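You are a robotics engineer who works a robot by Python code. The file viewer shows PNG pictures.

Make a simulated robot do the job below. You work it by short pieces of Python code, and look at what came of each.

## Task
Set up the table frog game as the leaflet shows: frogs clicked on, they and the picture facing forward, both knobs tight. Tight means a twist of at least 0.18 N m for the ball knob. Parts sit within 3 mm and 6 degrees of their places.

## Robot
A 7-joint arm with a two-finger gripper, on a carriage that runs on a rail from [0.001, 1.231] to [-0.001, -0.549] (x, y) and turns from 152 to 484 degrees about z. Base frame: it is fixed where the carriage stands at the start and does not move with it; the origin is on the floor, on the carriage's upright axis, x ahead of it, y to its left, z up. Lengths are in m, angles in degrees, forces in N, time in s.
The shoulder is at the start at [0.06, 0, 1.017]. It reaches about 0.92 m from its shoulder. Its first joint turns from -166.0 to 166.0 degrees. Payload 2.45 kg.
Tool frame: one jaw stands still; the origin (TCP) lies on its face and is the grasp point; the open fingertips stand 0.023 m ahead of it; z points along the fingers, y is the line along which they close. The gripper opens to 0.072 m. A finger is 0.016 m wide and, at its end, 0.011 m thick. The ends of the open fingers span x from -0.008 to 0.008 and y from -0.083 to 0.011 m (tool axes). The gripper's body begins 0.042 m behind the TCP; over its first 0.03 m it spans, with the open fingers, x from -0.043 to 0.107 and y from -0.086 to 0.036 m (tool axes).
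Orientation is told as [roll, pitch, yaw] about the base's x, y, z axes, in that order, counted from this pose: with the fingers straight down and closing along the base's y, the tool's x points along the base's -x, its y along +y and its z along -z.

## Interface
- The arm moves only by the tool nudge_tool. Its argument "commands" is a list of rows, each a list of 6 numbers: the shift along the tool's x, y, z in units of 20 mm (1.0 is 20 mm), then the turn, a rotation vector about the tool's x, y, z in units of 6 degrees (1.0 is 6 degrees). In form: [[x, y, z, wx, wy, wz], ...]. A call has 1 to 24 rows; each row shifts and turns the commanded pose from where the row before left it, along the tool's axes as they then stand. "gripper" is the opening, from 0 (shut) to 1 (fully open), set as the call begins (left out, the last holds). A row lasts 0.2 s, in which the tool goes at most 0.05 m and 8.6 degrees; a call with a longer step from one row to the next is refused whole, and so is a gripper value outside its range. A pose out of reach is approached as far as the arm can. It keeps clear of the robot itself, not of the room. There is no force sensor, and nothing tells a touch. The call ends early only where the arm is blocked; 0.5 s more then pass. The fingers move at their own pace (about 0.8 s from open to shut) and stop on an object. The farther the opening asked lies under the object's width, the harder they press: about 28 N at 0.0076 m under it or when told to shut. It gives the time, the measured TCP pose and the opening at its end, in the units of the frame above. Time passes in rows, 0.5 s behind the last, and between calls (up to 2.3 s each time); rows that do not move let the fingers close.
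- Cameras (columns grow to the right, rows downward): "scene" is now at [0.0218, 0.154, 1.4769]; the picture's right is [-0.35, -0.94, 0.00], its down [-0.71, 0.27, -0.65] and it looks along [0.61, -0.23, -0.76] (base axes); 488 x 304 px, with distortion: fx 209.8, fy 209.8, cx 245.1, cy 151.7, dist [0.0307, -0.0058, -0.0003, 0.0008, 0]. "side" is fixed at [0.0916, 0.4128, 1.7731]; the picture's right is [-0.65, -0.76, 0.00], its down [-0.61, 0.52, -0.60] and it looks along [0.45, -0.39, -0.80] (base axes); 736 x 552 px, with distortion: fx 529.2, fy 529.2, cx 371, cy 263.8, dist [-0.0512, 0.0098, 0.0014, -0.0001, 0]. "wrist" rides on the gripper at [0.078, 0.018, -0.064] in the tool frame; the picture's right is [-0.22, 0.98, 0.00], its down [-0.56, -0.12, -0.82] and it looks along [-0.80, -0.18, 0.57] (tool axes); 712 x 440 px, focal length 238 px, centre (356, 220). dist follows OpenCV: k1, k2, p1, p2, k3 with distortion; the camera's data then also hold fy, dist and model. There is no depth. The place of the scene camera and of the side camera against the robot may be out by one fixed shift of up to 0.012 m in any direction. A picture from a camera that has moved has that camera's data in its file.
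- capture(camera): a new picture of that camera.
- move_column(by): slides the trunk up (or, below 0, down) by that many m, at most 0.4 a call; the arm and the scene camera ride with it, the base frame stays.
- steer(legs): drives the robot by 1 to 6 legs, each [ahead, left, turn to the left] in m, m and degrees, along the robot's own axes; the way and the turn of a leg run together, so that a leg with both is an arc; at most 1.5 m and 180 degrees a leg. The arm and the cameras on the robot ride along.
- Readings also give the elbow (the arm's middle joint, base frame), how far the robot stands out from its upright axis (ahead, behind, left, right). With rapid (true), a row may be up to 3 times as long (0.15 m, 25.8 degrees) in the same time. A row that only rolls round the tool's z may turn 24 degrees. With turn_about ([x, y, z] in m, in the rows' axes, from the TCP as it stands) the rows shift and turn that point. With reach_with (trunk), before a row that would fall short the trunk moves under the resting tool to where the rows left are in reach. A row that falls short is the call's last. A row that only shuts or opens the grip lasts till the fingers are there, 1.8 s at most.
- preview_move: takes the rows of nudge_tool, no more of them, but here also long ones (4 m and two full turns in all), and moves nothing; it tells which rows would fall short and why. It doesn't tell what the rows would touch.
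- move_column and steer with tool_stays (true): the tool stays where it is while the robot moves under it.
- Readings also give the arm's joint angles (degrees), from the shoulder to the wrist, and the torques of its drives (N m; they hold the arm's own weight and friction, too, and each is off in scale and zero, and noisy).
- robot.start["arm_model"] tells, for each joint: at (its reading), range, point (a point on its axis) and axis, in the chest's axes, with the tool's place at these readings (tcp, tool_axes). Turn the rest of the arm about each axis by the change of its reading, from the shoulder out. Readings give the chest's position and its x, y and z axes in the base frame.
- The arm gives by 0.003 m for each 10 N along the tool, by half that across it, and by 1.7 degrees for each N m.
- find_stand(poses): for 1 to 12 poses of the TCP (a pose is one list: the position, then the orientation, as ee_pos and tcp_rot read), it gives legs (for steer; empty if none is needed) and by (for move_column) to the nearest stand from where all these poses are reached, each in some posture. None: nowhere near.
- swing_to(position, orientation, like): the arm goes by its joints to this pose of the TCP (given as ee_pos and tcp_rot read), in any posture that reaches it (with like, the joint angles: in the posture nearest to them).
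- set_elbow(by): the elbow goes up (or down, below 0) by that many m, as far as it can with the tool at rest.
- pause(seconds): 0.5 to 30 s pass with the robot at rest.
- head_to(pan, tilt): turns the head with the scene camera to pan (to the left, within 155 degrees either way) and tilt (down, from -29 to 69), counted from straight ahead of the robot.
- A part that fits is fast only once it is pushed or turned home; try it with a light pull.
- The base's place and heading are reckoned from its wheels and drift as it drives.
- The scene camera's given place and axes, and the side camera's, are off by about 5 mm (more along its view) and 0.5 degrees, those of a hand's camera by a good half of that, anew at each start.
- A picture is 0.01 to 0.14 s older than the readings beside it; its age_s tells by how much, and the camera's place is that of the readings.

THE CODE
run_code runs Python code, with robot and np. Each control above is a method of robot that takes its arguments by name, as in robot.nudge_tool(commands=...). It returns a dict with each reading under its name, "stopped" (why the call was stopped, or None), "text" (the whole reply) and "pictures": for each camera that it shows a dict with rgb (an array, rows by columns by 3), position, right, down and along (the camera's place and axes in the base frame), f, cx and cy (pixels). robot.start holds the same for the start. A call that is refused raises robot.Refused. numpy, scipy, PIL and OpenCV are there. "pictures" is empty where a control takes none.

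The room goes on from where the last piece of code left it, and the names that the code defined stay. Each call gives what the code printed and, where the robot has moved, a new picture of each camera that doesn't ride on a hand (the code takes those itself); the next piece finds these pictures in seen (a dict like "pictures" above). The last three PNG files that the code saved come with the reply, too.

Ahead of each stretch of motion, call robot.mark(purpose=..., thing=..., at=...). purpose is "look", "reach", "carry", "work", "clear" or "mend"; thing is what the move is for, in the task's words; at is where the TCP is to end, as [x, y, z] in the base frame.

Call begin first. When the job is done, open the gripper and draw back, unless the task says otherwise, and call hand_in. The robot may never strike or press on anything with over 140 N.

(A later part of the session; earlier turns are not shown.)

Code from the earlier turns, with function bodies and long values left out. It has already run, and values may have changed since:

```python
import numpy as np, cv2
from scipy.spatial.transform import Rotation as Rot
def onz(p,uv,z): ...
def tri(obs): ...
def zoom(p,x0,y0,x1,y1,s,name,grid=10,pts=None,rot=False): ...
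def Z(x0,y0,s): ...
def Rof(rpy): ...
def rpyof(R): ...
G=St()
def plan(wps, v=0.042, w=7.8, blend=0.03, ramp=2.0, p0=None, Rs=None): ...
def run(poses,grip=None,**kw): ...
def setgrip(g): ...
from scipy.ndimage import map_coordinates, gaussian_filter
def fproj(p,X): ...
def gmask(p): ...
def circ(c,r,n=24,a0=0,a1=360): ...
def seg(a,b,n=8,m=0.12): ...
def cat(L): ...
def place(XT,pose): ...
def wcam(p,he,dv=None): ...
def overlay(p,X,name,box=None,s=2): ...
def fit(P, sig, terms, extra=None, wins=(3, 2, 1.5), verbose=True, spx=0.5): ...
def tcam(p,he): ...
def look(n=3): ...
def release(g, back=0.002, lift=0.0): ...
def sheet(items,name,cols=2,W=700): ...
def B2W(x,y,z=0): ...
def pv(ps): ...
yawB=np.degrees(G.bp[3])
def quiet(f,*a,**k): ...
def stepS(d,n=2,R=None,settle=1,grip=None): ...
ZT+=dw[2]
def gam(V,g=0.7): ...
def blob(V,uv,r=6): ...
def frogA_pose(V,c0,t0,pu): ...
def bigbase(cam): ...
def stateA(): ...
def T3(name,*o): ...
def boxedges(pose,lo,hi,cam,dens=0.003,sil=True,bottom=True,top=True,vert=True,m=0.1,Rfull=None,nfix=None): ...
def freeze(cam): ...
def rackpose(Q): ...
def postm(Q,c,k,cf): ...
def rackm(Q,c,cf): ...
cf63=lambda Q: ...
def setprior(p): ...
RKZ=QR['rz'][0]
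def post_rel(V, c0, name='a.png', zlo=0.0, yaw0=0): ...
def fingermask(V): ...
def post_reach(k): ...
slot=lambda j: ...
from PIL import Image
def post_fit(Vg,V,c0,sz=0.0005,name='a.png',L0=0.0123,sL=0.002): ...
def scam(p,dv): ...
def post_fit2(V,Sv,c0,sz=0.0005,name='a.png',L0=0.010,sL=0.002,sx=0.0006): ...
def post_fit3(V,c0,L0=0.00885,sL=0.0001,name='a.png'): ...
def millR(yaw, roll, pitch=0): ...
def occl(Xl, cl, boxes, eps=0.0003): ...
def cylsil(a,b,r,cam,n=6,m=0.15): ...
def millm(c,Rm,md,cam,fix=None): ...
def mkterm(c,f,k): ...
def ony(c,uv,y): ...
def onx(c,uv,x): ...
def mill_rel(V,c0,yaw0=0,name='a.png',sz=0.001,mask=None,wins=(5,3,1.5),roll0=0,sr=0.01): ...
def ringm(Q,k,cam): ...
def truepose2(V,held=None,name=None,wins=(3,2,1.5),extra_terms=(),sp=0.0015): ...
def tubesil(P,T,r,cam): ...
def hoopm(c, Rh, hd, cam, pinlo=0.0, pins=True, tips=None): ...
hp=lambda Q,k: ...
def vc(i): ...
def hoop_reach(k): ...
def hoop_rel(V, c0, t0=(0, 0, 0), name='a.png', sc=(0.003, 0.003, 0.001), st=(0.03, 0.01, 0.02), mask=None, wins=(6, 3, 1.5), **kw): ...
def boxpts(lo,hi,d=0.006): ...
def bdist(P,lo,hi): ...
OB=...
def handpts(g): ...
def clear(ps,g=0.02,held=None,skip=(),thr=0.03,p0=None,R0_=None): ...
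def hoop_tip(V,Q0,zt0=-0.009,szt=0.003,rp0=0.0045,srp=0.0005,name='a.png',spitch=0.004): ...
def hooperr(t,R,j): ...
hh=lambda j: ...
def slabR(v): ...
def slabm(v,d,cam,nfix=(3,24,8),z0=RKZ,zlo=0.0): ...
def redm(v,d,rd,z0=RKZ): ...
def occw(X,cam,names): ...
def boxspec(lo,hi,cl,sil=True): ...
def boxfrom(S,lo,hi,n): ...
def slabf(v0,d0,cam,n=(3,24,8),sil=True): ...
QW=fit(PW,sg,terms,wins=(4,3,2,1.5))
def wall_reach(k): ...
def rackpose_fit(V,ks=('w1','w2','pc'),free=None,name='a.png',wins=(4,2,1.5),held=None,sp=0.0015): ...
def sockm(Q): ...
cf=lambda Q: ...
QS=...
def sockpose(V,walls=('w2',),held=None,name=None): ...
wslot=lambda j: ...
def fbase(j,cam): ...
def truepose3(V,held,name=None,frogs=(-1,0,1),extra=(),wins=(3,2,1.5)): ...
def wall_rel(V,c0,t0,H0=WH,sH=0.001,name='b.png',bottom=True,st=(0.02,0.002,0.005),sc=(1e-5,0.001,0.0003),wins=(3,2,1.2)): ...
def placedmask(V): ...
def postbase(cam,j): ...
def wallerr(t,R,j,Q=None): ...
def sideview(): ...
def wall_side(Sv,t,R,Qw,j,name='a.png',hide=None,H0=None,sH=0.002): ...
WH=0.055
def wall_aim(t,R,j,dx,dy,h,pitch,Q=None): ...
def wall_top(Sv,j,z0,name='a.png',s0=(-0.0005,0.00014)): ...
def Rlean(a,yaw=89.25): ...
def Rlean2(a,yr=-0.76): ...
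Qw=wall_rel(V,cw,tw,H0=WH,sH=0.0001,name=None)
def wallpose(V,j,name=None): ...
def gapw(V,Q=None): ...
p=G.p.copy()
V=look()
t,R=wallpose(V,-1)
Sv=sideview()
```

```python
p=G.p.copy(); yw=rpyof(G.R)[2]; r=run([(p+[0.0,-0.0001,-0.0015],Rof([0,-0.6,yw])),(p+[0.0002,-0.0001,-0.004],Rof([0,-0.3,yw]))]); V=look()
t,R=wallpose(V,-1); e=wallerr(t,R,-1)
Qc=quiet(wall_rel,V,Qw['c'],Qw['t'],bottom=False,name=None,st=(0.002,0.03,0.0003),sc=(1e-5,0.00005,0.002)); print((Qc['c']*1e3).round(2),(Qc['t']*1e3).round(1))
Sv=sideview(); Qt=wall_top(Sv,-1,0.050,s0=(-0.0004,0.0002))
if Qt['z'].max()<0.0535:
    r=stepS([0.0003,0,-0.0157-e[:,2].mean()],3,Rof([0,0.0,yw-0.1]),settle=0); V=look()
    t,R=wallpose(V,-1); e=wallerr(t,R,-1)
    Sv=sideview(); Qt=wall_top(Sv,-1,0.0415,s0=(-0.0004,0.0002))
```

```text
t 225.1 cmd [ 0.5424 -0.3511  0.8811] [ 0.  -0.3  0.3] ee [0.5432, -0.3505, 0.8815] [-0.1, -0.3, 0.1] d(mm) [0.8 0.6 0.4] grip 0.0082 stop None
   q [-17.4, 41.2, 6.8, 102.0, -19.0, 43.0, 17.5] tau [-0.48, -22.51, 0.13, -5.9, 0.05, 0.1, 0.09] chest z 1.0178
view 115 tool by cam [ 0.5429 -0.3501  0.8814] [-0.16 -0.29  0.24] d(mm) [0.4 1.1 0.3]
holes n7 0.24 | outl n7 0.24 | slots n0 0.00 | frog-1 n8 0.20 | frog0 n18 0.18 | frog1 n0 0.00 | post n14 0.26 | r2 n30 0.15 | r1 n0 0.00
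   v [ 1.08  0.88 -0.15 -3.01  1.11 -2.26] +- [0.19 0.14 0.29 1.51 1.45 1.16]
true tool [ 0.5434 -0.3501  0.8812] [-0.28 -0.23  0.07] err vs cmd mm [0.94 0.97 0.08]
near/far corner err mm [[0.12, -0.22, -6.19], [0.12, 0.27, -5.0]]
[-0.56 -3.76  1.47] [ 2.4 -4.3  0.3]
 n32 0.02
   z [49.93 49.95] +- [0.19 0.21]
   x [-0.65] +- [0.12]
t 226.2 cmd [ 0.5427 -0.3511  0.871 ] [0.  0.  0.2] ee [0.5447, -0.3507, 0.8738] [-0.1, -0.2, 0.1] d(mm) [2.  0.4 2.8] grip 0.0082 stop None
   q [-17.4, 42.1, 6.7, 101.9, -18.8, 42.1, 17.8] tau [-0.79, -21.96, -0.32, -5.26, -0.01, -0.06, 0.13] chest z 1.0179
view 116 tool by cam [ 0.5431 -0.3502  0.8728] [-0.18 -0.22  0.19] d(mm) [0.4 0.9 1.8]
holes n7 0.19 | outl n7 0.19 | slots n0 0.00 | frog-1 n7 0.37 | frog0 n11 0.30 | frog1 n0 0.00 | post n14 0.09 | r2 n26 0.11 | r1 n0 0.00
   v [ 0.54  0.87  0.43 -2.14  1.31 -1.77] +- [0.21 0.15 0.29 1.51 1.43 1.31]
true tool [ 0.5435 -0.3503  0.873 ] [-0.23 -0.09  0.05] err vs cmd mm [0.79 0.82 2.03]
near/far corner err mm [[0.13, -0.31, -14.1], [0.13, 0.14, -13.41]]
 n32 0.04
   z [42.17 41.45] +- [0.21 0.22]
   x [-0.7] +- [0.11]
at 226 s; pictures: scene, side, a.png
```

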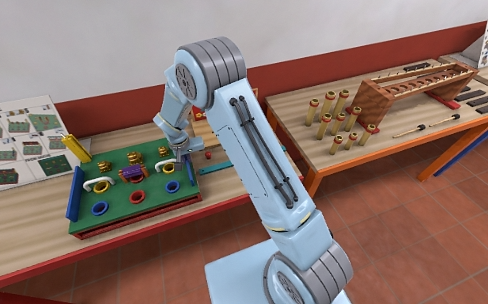

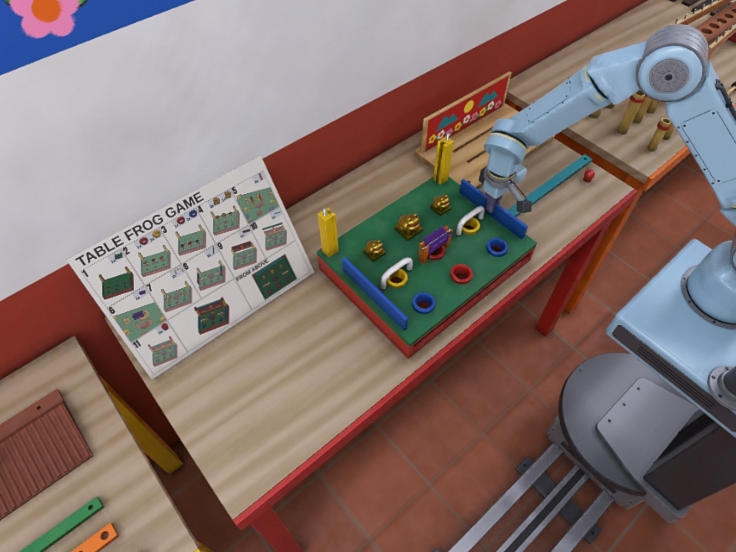

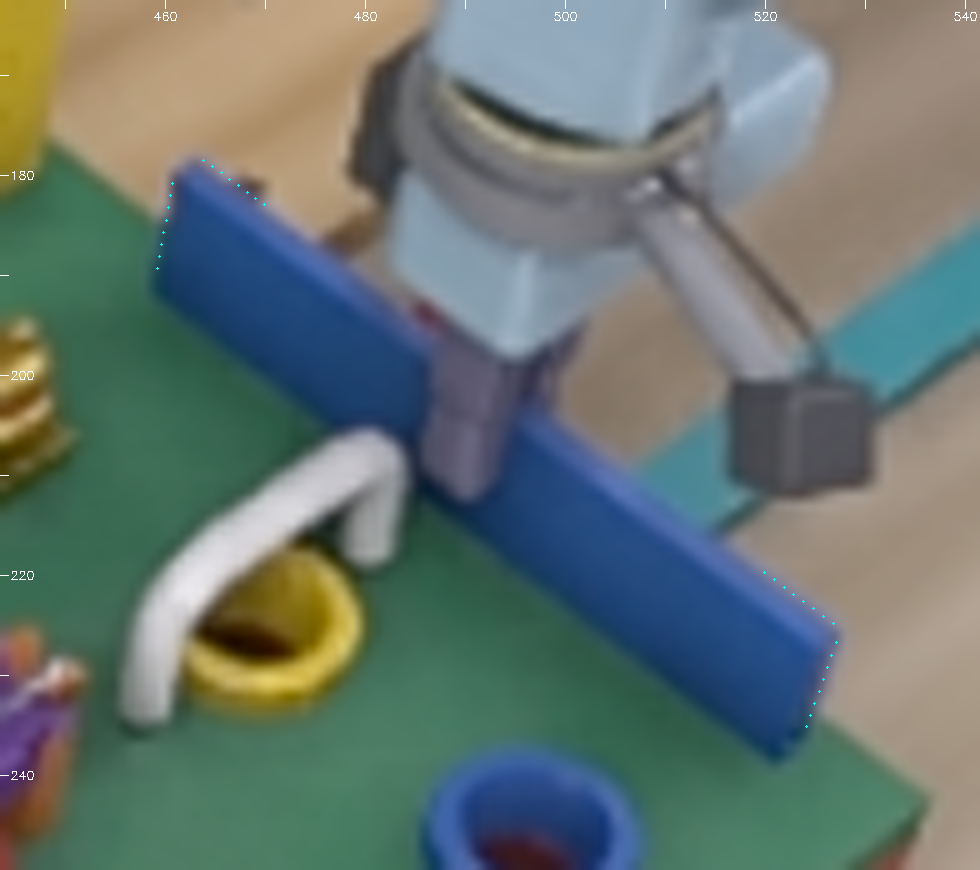

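```python
G.boxes.append((-0.005,-0.1842,0.101,0.005,0,0.042)); G.walls=[1,-1]; OB['wallR']=([0.444,-0.359,0.83],[0.645,-0.349,0.872])
L=[]
for i,v in enumerate(G.views):
    if 'true' not in v: continue
    c=v['true']
    for j,pt in((1,[0.703,0.009,0.962]),(-1,[0.703,-0.349,0.962])):
        uv=fproj(c,pt)[0]; d=(pt-c['position'])@c['along']
        if d>0.02 and 10<uv[0]<702 and 10<uv[1]<430 and not gmask(v)[int(uv[1]),int(uv[0])]: L.append((i,j,uv.round().tolist(),round(float(np.linalg.norm(pt-c['position'])),3),round(float(c['position'][2]),3)))
for l in L: print(l)
ims=[zoom(gam(G.views[63]),595,225,695,305,7,'a.png'),zoom(gam(G.views[107]),500,280,600,360,7,'a.png'),zoom(gam(G.views[106]),50,285,150,365,7,'a.png'),zoom(gam(G.views[107]),470,190,570,270,7,'a.png')]
Image.fromarray(np.vstack([np.hstack(ims[:2]),np.hstack(ims[2:])])).save('a.png')
```

```text
(63, -1, [643.0, 264.0], 0.248, 1.027)
(74, 1, [590.0, 366.0], 0.264, 0.973)
(75, 1, [602.0, 388.0], 0.263, 0.96)
(76, 1, [606.0, 395.0], 0.263, 0.955)
(77, 1, [614.0, 412.0], 0.263, 0.946)
(103, -1, [54.0, 402.0], 0.454, 0.95)
(104, -1, [46.0, 415.0], 0.454, 0.94)
(105, -1, [46.0, 415.0], 0.454, 0.94)
(106, -1, [92.0, 327.0], 0.382, 1.012)
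(107, 1, [549.0, 320.0], 0.307, 1.012)
at 226 s; pictures: a.png
```

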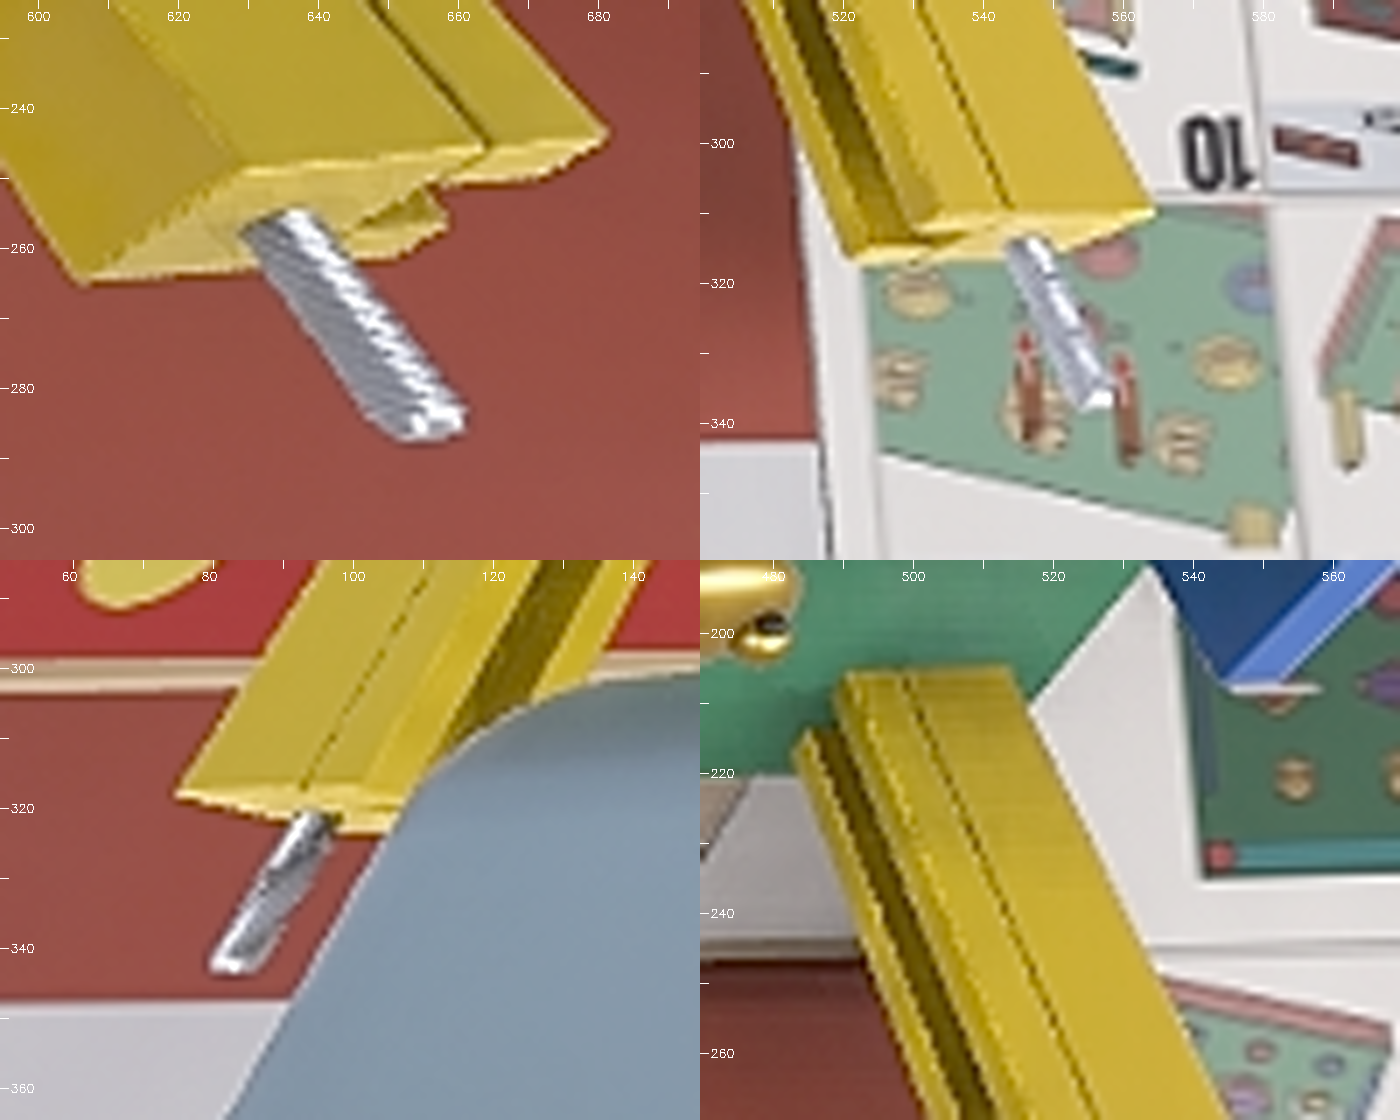

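```python
Rb_=Rot.from_euler('z',G.bp[3]).as_matrix(); W2B=lambda X:(np.array(X)-G.bp[:3])@Rb_
c63,c107,c106,c74=[G.views[i]['true'] for i in(63,107,106,74)]
z=Z(595,225,7); z2=Z(500-100,280,7); z3=Z(50,285-80,7); z4=Z(470-100,190-80,7)
print('base',[W2B(onz(c107,z4(*u),G.bp[2])).round(4) for u in((1008,666),(905,674),(845,676),(832,700),(805,731),(792,748))])
for nm,a,b in(('outer front top',(243,172),(176,796)),('groove floor front top',(487,146),(304,786)),('cheek front top',(608,131),(363,782)),('stud top',(425,425),(233,968))):
    X,e=tri([(c63,z(*a)),(c106,z3(*b))]); print(nm,W2B(X).round(4),e)
```

```text
base [array([0.1432, 0.1905, 0.    ]), array([0.1445, 0.1734, 0.    ]), array([0.1445, 0.163 , 0.    ]), array([0.1515, 0.1635, 0.    ]), array([0.161 , 0.1624, 0.    ]), array([0.1664, 0.162 , 0.    ])]
outer front top [ 0.1423 -0.1896  0.1254] [array([0. , 0.1]), array([ 0., -0.])]
groove floor front top [ 0.1422 -0.1708  0.1247] [array([-0.3, -0.5]), array([-0.1,  0.3])]
cheek front top [ 0.1419 -0.1619  0.1244] [array([-0.3, -0.6]), array([-0.1,  0.4])]
stud top [ 0.1546 -0.1799  0.1459] [array([0.1, 0.2]), array([ 0.1, -0.2])]
at 226 s; pictures: none, as the robot has not moved
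```

```python
PY={'yp':np.array([0.155,0.013,0.162,0.171,0.190,0.125,0.0046]),'st':np.array([0.180,0.003,0.146]),'stx':np.array([0.155])}
def ypm(j,cam):
    cl=W2B(cam['position']); inner=cl[1]*j<0.16; 
    def f(Q):
        x0,hx,yi,yg,yo,H,gw=Q['yp']; L=[]; xf,xb=x0-hx,x0+hx
        if inner:
            L+=[seg([xf,j*yo,0],[xf,j*yo,H],14,0.04),seg([xb,j*yi,0],[xb,j*yi,H],14,0.04),seg([x0-gw,j*yi,0],[x0-gw,j*yi,H-0.012],14,0.04),seg([x0+gw,j*yi,0],[x0+gw,j*yi,H-0.012],14,0.04),seg([xf,j*yi,0],[xf,j*yo,0],8,0.1)]
        else:
            L+=[seg([xf,j*yi,0],[xf,j*yi,H],14,0.04),seg([xb,j*yo,0],[xb,j*yo,H],14,0.04),seg([xf,j*yi,0],[xf,j*yo,0],8,0.1),seg([xf,j*yo,0],[xb,j*yo,0],8,0.1)]
        if cl[2]>0.14: L+=[seg([xb,j*yi,H],[xb,j*(yi+0.011),H],4,0.2),seg([xb,j*yo,H],[xb,j*(yo-0.005),H],3,0.2)]+([seg([xf,j*yo,H],[xb,j*yo,H],6,0.2)] if inner else [])
        else: L+=[seg([xf,j*yi,H],[xf,j*(yi+0.008),H],4,0.2),seg([xf,j*yo,H],[xf,j*(yo-0.008),H],4,0.2)]
        return place(cat(L),G.bp)
    return f
def studm(j,cam):
    def f(Q):
        ys,r,Ht=Q['st']; x=Q['stx'][0]; a=B2W(x,j*ys,0.129); b=B2W(x,j*ys,Ht-0.003); v=cam['position']-b; az=np.degrees(np.arctan2(v[1],v[0]))
        return cat(cylsil(a,b,r,cam['position'],8,0.05)+[circ(B2W(x,j*ys,Ht),r*0.7,4,az+140,az+220) if v[2]>0 else circ(B2W(x,j*ys,Ht),r*0.7,4,az-40,az+40)])
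    return f
YV=[(63,-1),(106,-1),(107,1),(107,-1),(74,1),(66,1),(85,1),(106,1),(100,-1)]
terms=[((lambda c:lambda Q:c)(G.views[i]['true']),(lambda f:lambda Q,c:f(Q))(ypm(j,G.views[i]['true'])),dict(mask=gmask(G.views[i]),name='%d/%d'%(i,j))) for i,j in YV]
terms+=[((lambda c:lambda Q:c)(G.views[i]['true']),(lambda f:lambda Q,c:f(Q))(studm(j,G.views[i]['true'])),dict(mask=gmask(G.views[i]),name='s%d/%d'%(i,j),chan=[0,0.5,1] if j==-1 else [-1,0,1])) for i,j in((63,-1),(106,-1),(107,1),(74,1),(77,1))]
QY=fit(PY,{'yp':(PY['yp'],[.002,.002,.002,.0001,.002,.002,.001]),'st':(PY['st'],[.002,.0005,.002]),'stx':(PY['stx'],.002)},terms,wins=(3,2,1.5))
sheet([(G.views[i]['true'],np.vstack([ypm(j,G.views[i]['true'])(QY)[0],studm(j,G.views[i]['true'])(QY)[0]])) for i,j in((63,-1),(106,-1),(107,1),(85,1))],'a.png')
```

```text
63/-1 n50 0.29 | 106/-1 n60 0.17 | 107/1 n74 0.15 | 107/-1 n52 0.12 | 74/1 n77 0.17 | 66/1 n64 0.19 | 85/1 n56 0.13 | 106/1 n46 0.33 | 100/-1 n39 0.27 | s63/-1 n19 0.15 | s106/-1 n12 0.15 | s107/1 n9 0.72 | s74/1 n6 0.34 | s77/1 n5 0.09
   yp [154.9   12.54 162.43 171.   189.92 125.33   4.79] +- [0.06 0.09 0.06 0.1  0.08 0.07 0.06]
   st [180.13   2.64 146.45] +- [0.07 0.06 0.13]
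   stx [154.76] +- [0.09]
at 226 s; pictures: a.png
```

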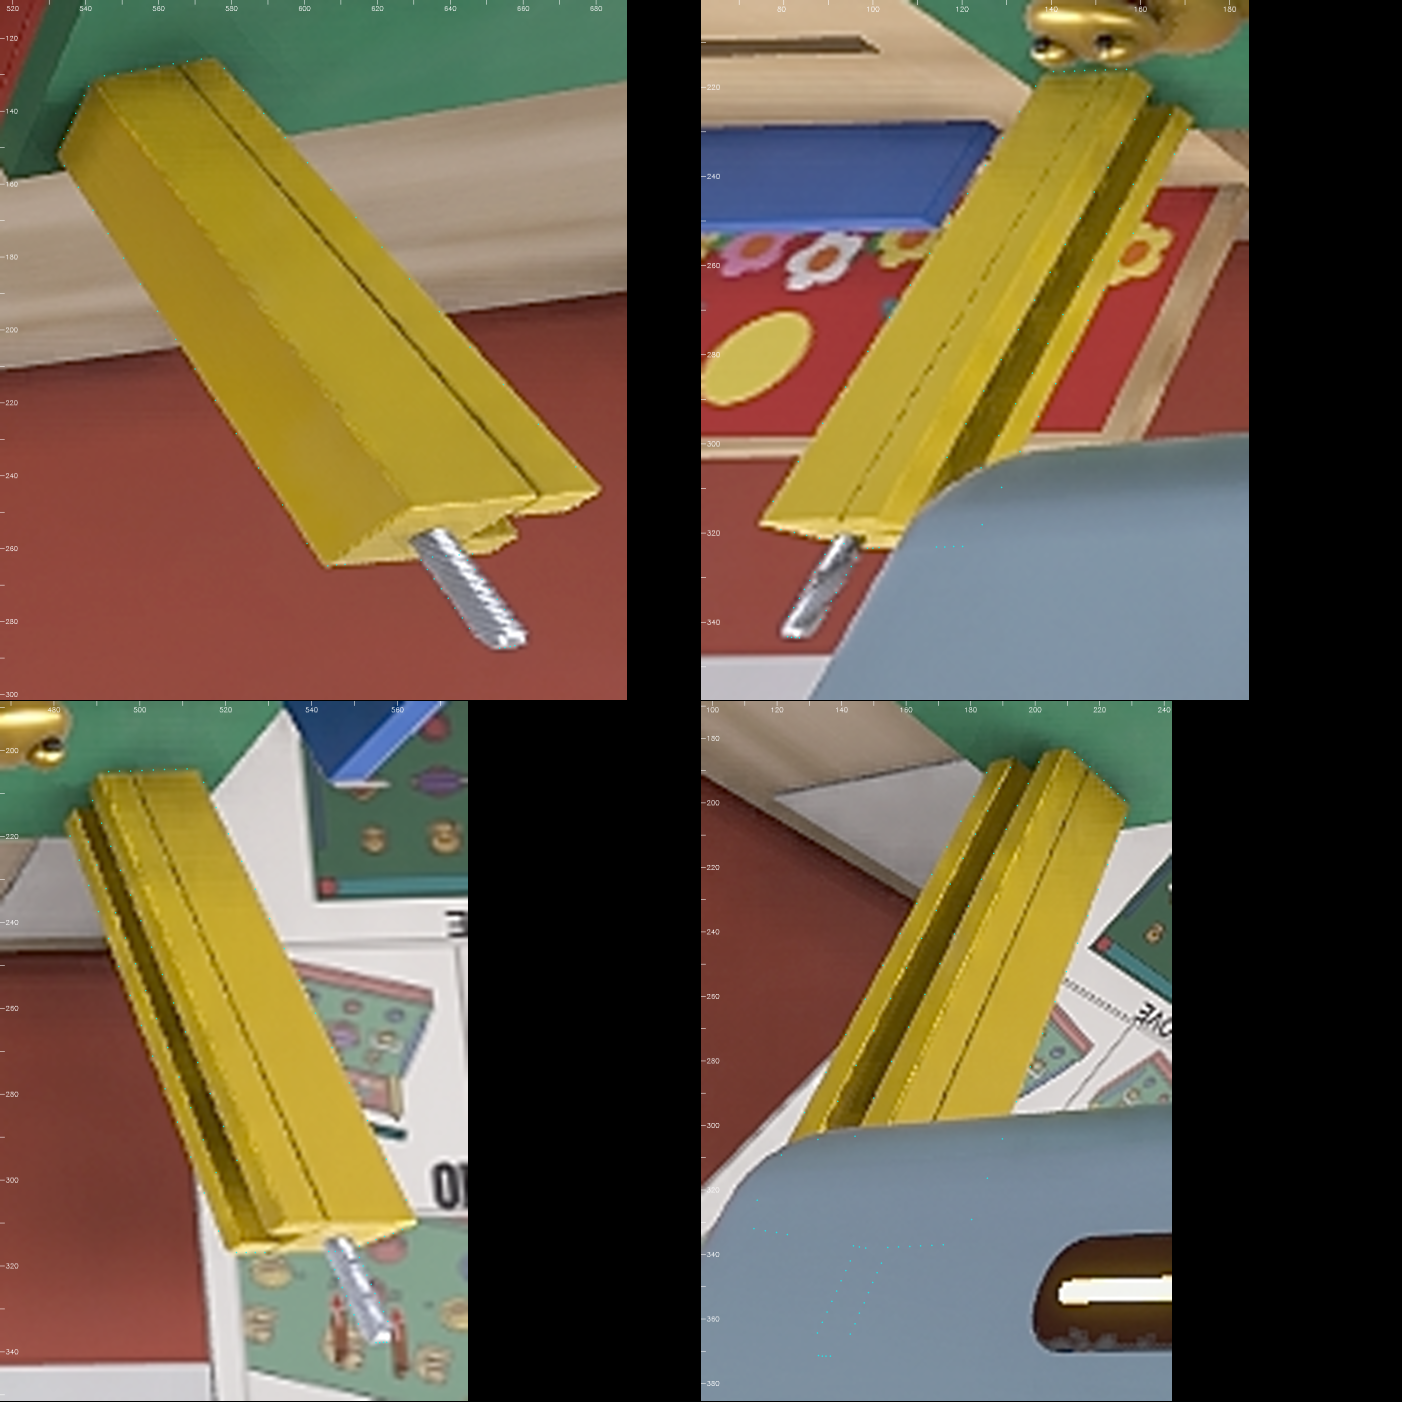

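```python
for j,n in((1,'L'),(-1,'R')):
    a,b=B2W(0.142,0.162*j,0),B2W(0.168,0.190*j,0.1253); OB['yp'+n]=(np.minimum(a,b),np.maximum(a,b)); s=B2W(0.155,0.18*j,0.125); OB['stud'+n]=(s-[.003,.003,0],s+[.003,.003,.0215])
OB['pic']=([0.8438,-0.7655,0.76],[0.852,-0.424,0.893])
Rr=Rlean(13.5,89.2); tgp=np.array([0.8248,-0.5942,0.8919]); pre=tgp-Rr[:,2]*0.034
p0=G.p+G.R@np.array([0,0.003,-0.002])
wps=[(p0+[0,0,0.035],G.R),(np.array([0.60,-0.50,0.945]),Rof([0,0,45])),(np.array([0.76,-0.585,0.945]),Rr),(pre,Rr)]
ps=plan(wps,blend=0.02,p0=p0); print(len(ps),pre); ex=[(tgp-Rr[:,2]*0.017,Rr),(tgp,Rr)]; o=clear(ps+ex,0.034,p0=p0); pv(ps+ex+[(tgp+[0.004,0,0],Rr)])
c=G.views[111]['true']; print(onz(c,(450,259.5),ZT),onz(c,(600,243),ZT))
```

```text
16 [ 0.81686363 -0.59408918  0.92496058]
clear: fingers-hoopR 0mm@0, fingers-wallR 0mm@1, fingers-pic 7mm@17, fingers-board 23mm@0, fingers-ringsM 29mm@0
every row is in reach
[ 0.9294317  -0.24641975  0.7609    ] [0.92086908 0.00610728 0.7609    ]
at 226 s; pictures: scene, side
```

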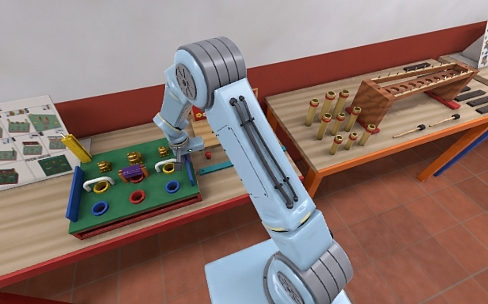

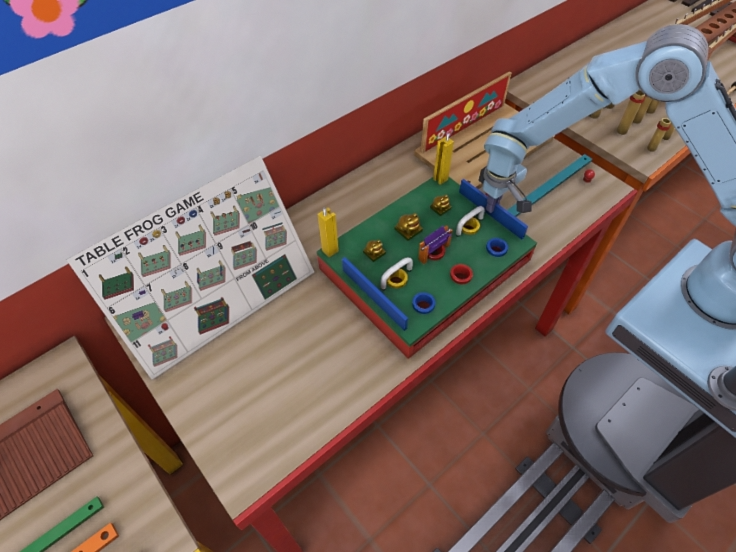

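```python
wps=[(p0+[0,0,0.048],G.R),(np.array([0.60,-0.50,0.945]),Rof([0,0,45])),(np.array([0.76,-0.585,0.945]),Rr),(pre,Rr)]
ps=plan(wps,blend=0.015,p0=p0); o=clear(ps,0.034,p0=p0); print(np.array([p for p,_ in ps[:4]]).round(4))
robot.mark(purpose='clear',thing='blue side wall',at=list(map(float,p0+[0,0,0.048])))
release(0.034,back=0.003,lift=0.002)
robot.mark(purpose='reach',thing='picture panel',at=list(map(float,tgp)))
r=run(ps); V=look()
def picpose(V,name=None,pic=True,held=None):
    cf=lambda Q:wcam(V,G.he,Q['v']); c=wcam(V,G.he); m=gmask(V) if held is None else gmask(V)|held; SK=sockm(QS); RK=rackm(QW,c,c)
    terms=[(cf,lambda Q,c:SK,dict(mask=m,name='sock')),(cf,lambda Q,c:RK,dict(mask=m,name='rack'))]
    if pic:
        XT=slabf(QW['pc'],QW['pd'],c,n=(3,60,10),sil=True)(QW['pc'],QW['pd']); terms.append((cf,lambda Q,c:XT,dict(mask=m,name='pic',w=0.4)))
    Q=fit({'v':np.zeros(6)},{'v':(0,[.0015]*3+[.0025]*3)},terms,wins=(4,2,1.5)); c=cf(Q); V['true']=c; t,R=c['tool']
    print('true tool',t.round(4),rpyof(R).round(2),'err vs cmd mm',((t-G.p)*1e3).round(2))
    if name: overlay(c,np.vstack([tm[1](Q,c)[0] for tm in terms]),name)
    return t,R
t,R=picpose(V,'a.png')
```

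```text
clear: fingers-hoopR 0mm@0, fingers-wallR 1mm@1, fingers-pic 18mm@16, fingers-board 23mm@0, fingers-ringsM 29mm@0
[[ 0.5427 -0.3481  0.8835]
 [ 0.5428 -0.3483  0.9089]
 [ 0.5495 -0.3661  0.9238]
 [ 0.5591 -0.3916  0.9279]]
t 226.9 cmd [ 0.5427 -0.3481  0.873 ] [0.  0.  0.2] ee [0.5436, -0.3463, 0.874] [-0.1, -0.2, 0.1] d(mm) [0.9 1.8 1. ] grip 0.0338 stop None
   q [-17.8, 42.1, 6.7, 101.7, -18.8, 42.4, 18.0] tau [-0.65, -22.71, -0.12, -5.84, -0.14, 0.11, 0.08] chest z 1.0178
t 230.8 cmd [ 0.8169 -0.5941  0.925 ] [-13.5   0.   89.2] ee [0.8166, -0.5945, 0.925] [-13.3, -0.1, 88.8] d(mm) [-0.3 -0.4  0. ] grip 0.0338 stop None
   q [9.7, 69.7, 23.5, 33.3, -45.4, 78.1, -107.5] tau [-1.25, -31.15, 1.52, -8.03, -0.03, -0.42, 0.08] chest z 1.0178
view 117 tool by cam [ 0.8166 -0.5942  0.9252] [-13.51  -0.04  88.87] d(mm) [-0.3 -0.1  0.2]
sock n46 0.07 | rack n28 0.06 | pic n51 0.35
   v [ 0.91 -2.07  0.09 -0.69 -2.07 -0.61] +- [0.31 0.31 0.28 1.15 1.85 1.13]
true tool [ 0.817  -0.5968  0.9252] [-13.54  -0.02  88.87] err vs cmd mm [ 0.16 -2.74  0.19]
at 231 s; pictures: scene, side, a.png
```

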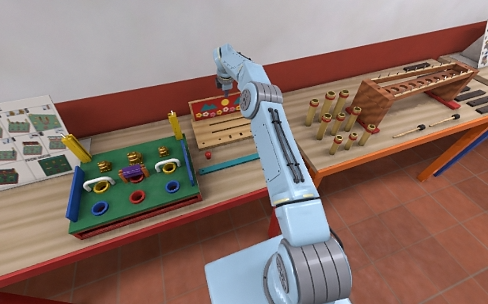

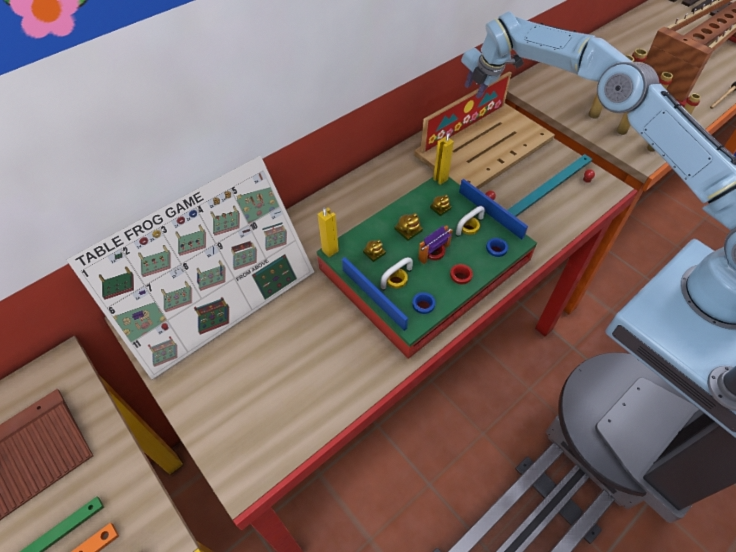

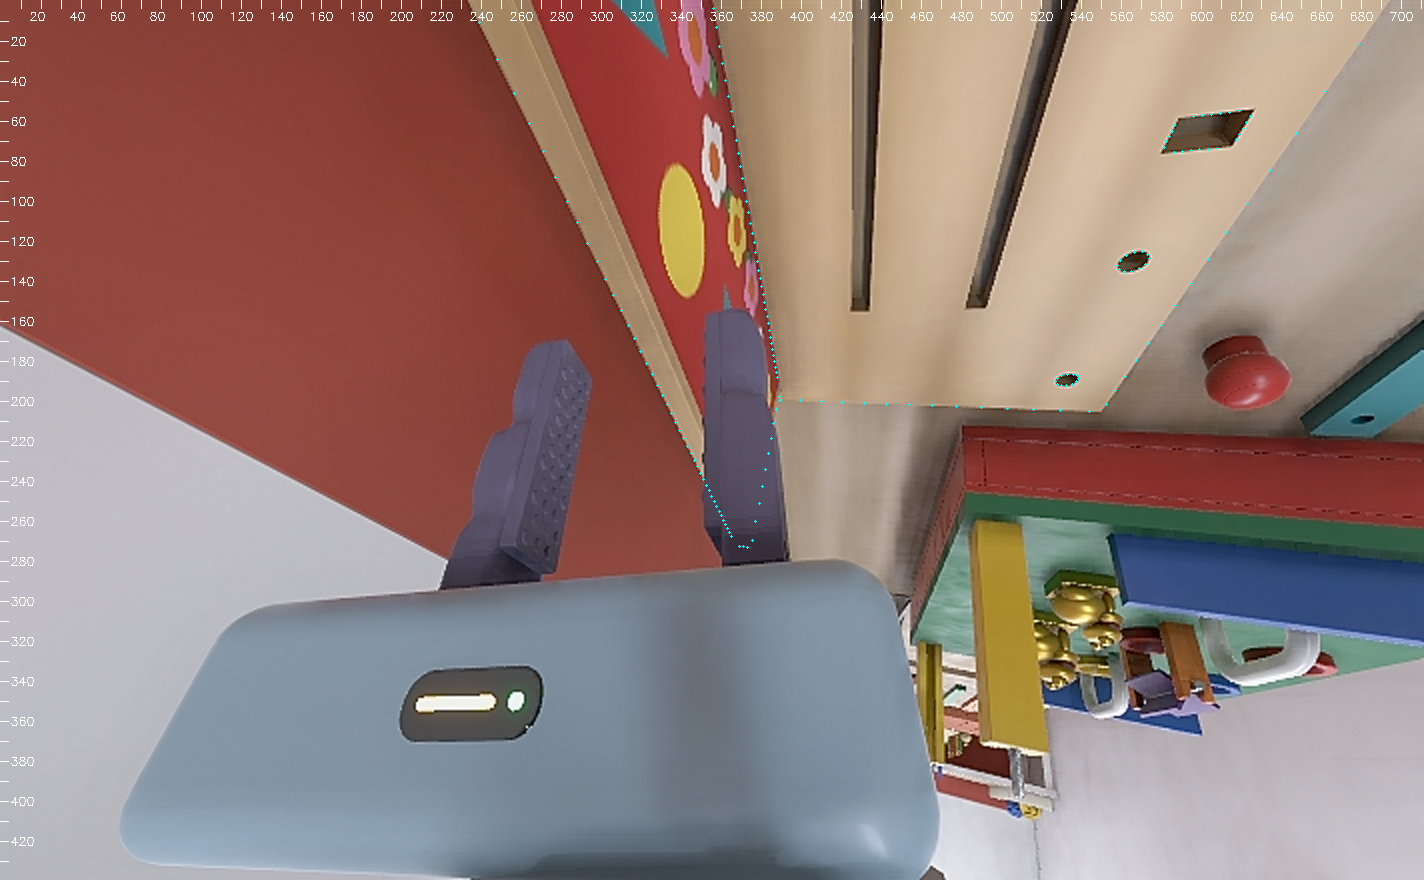

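```python
Rn=Rot.from_euler('z',0.12,degrees=True).as_matrix()@G.R
r=stepS([0.0076,0.0016,-0.0333],3,Rn,settle=0); V=look(); i_pre=len(G.views)-1
t,R=picpose(V,'a.png'); print('panel top centre in tool',(R.T@(np.r_[QW['pc'][:2],RKZ+0.1143]-t)*1e3).round(2))
```

```text
t 231.7 cmd [ 0.8245 -0.5925  0.8917] [-13.5   0.   89.3] ee [0.8255, -0.5924, 0.8919] [-13.3, -0.1, 88.8] d(mm) [1.  0.1 0.2] grip 0.0338 stop None
   q [8.6, 74.1, 23.0, 28.8, -45.3, 77.7, -108.0] tau [-0.81, -31.68, 1.2, -8.04, -0.07, -0.29, 0.04] chest z 1.0178
view 118 tool by cam [ 0.8246 -0.5925  0.8922] [-13.53  -0.08  88.86] d(mm) [0.2 0.  0.5]
sock n46 0.08 | rack n26 0.08 | pic n47 0.38
   v [ 1.34 -1.75 -0.32 -1.58 -1.52 -0.56] +- [0.26 0.27 0.23 0.92 1.76 1.1 ]
true tool [ 0.8257 -0.5947  0.8916] [-13.52   0.02  88.9 ] err vs cmd mm [ 1.19 -2.21 -0.06]
panel top centre in tool [ -0.37 -21.9    4.08]
at 232 s; pictures: scene, side, a.png
```

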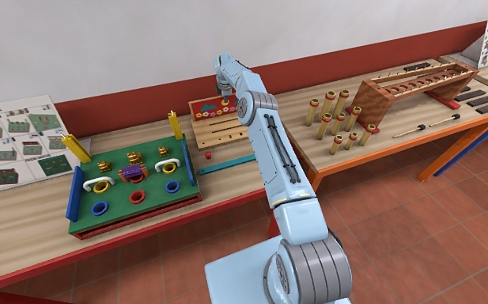

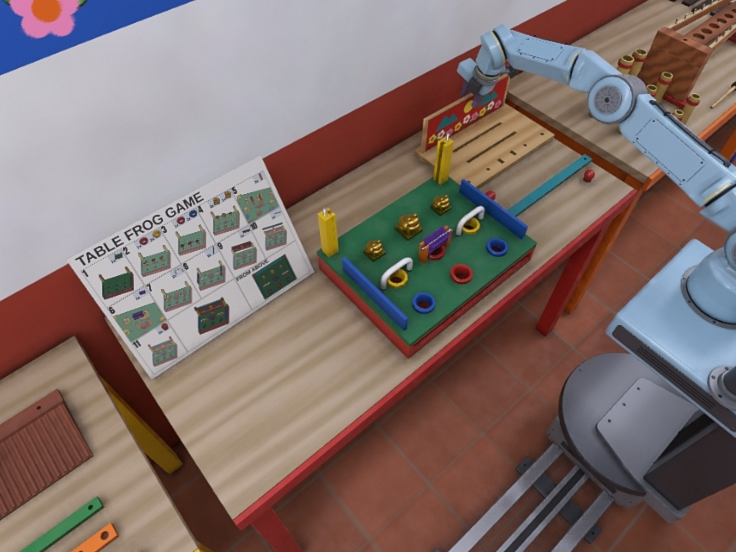

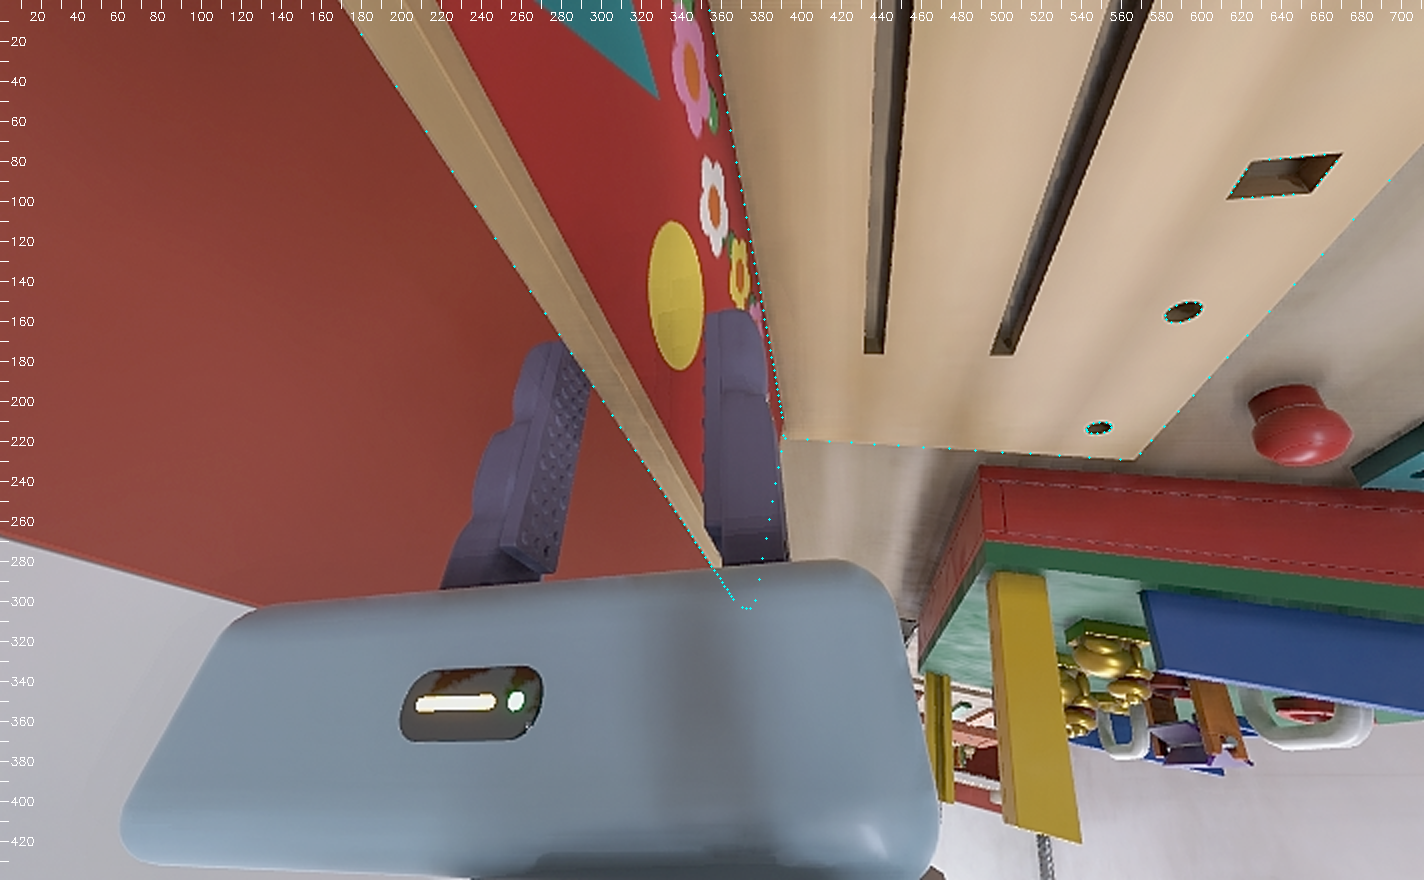

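```python
r=setgrip(0.006); V=look(); i_g=len(G.views)-1
t,R=picpose(V,'a.png',pic=False)
```

```text
t 232.8 cmd [ 0.8245 -0.5925  0.8917] [-13.5   0.   89.3] ee [0.8229, -0.5924, 0.8931] [-13.0, -0.1, 89.3] d(mm) [-1.6  0.1  1.4] grip 0.0088 stop None
   q [8.7, 74.0, 23.1, 29.2, -45.4, 78.0, -108.6] tau [-1.02, -32.14, 0.96, -9.41, -0.26, -1.02, 0.07] chest z 1.0178
view 119 tool by cam [ 0.8211 -0.592   0.8914] [-13.05   0.03  89.34] d(mm) [-3.4  0.5 -0.2]
sock n46 0.09 | rack n27 0.09
   v [ 1.43 -1.89 -0.69 -0.92 -0.06  0.02] +- [0.38 0.31 0.53 1.81 1.77 1.43]
true tool [ 0.8236 -0.5947  0.8914] [-13.12   0.02  89.32] err vs cmd mm [-0.87 -2.18 -0.26]
at 233 s; pictures: scene, side, a.png
```

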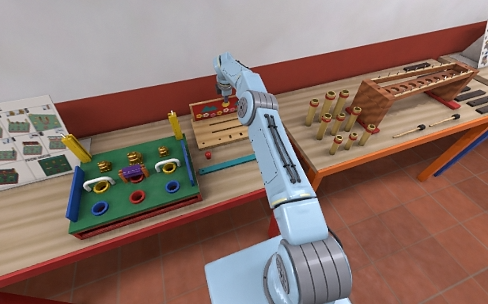

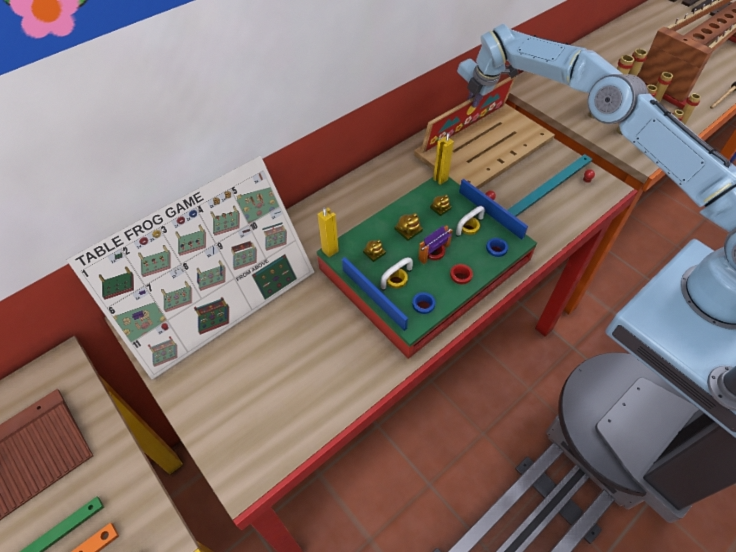

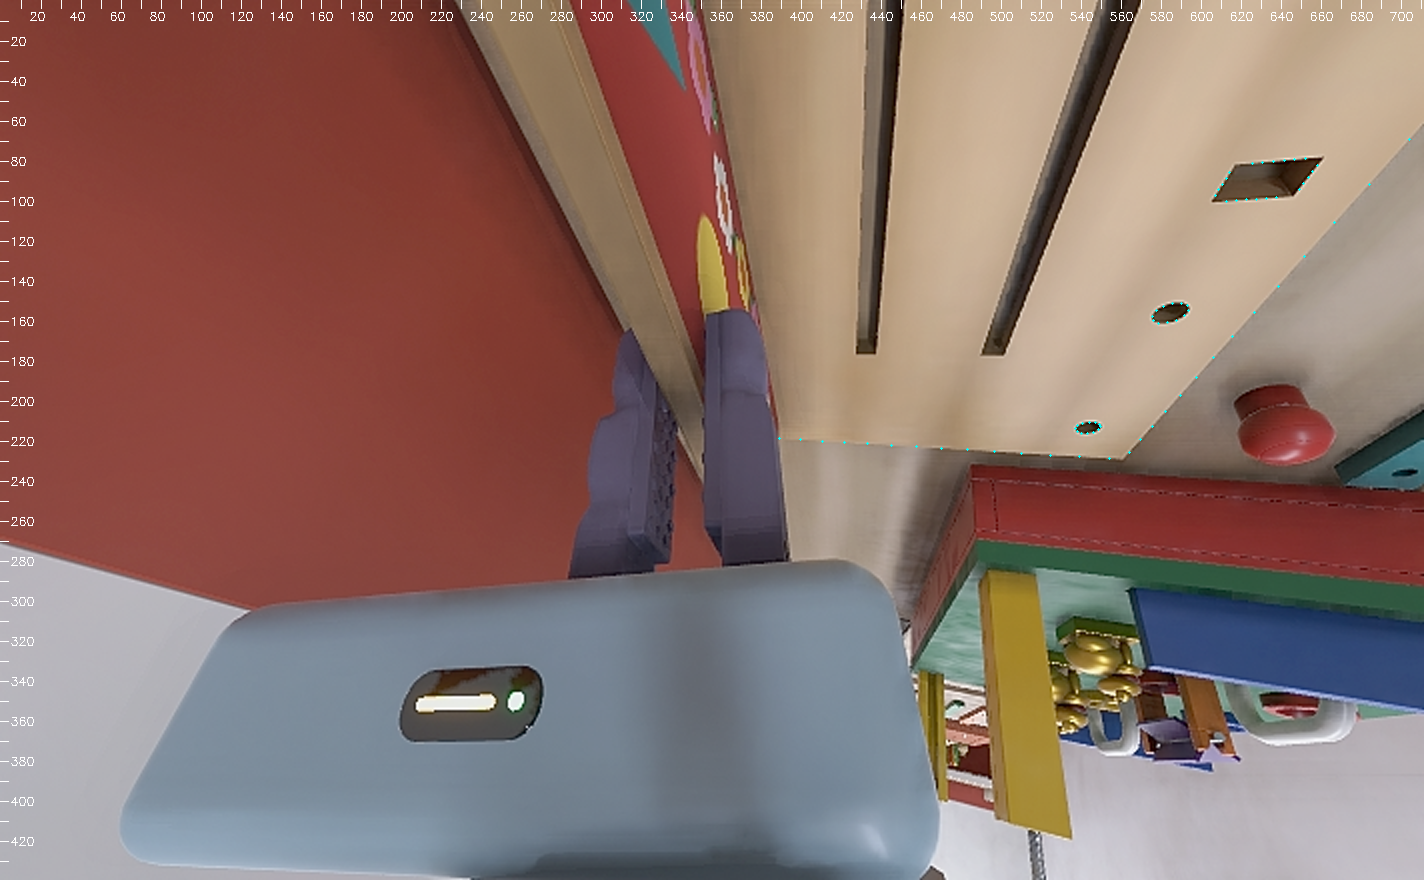

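```python
G.picgrasp=(t,R)
robot.mark(purpose='carry',thing='picture panel',at=[0.7004,-0.1704,0.956])
p=G.p.copy(); up=-G.R[:,2]; q=p+[-0.0095,0,0.0065]
r=run([(p+[-0.003,0,0.0035],G.R),(q,G.R),(q+up*0.009,G.R)]); V=look()
t,R=picpose(V,'a.png',pic=False)
```

```text
t 233.8 cmd [ 0.8129 -0.5925  0.9069] [-13.5   0.   89.3] ee [0.8121, -0.5933, 0.9075] [-13.6, 0.1, 89.3] d(mm) [-0.8 -0.8  0.6] grip 0.0082 stop None
   q [10.4, 69.0, 23.6, 38.2, -44.5, 73.1, -104.7] tau [-0.27, -32.19, 2.36, -8.11, 0.02, -0.55, 0.11] chest z 1.0178
view 120 tool by cam [ 0.8128 -0.5908  0.9082] [-13.72   0.13  89.25] d(mm) [-0.1  1.7  1.3]
sock n46 0.08 | rack n28 0.06
   v [ 1.22 -1.89 -0.49 -0.38 -0.92  0.77] +- [0.39 0.31 0.55 1.87 1.9  1.39]
true tool [ 0.8132 -0.5945  0.9071] [-13.68   0.11  89.33] err vs cmd mm [ 0.37 -2.07  0.16]
at 234 s; pictures: scene, side, a.png
```

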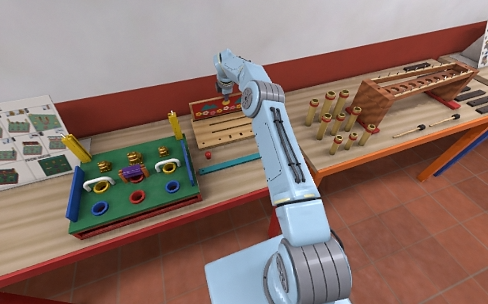

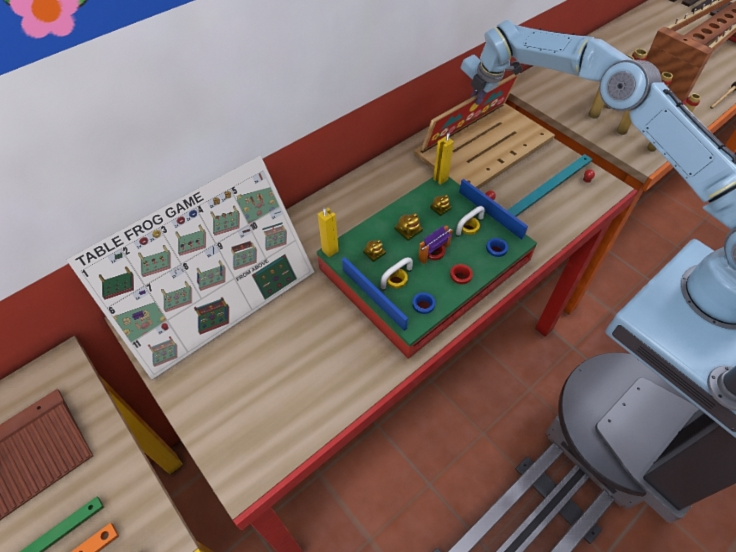

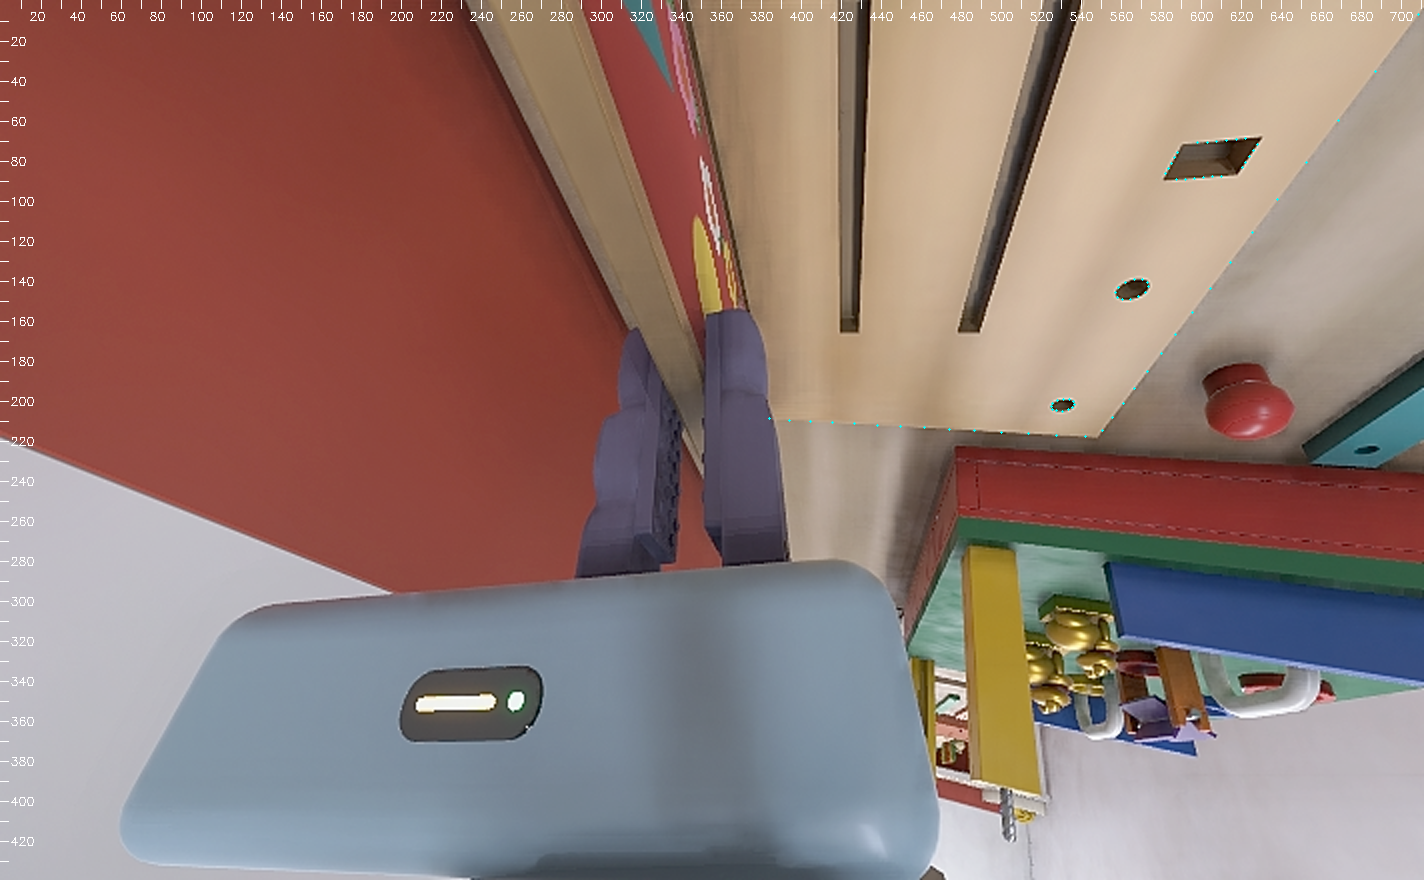

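```python
del OB['pic']; picbox=boxpts([-0.171,-0.008,0.001],[0.171,0,0.126],0.008)
Rup=Rof([0,0,90+yawB]); hi=np.array([0.655,-0.535,1.098])
wps=[(G.p+up*0.03,G.R),(np.array([0.70,-0.59,1.05]),Rlean(4,89.7)),(hi,Rup)]
ps=[(G.p+up*0.001,G.R),(G.p+up*0.004,G.R)]+plan(wps,blend=0.03,v=0.03,p0=G.p+up*0.004,ramp=2.5); print(len(ps)); o=clear(ps,0.008,picbox); pv(ps)
pv([(hi,Rup),(np.array([0.7004,-0.532,1.095]),Rup),(np.array([0.7004,-0.532,1.05]),Rup),(np.array([0.7004,-0.532,0.956]),Rup)])
```

```text
14
clear: held-rack 6mm@0, held-ypR 23mm@11
every row is in reach
every row is in reach
at 234 s; pictures: scene, side
```

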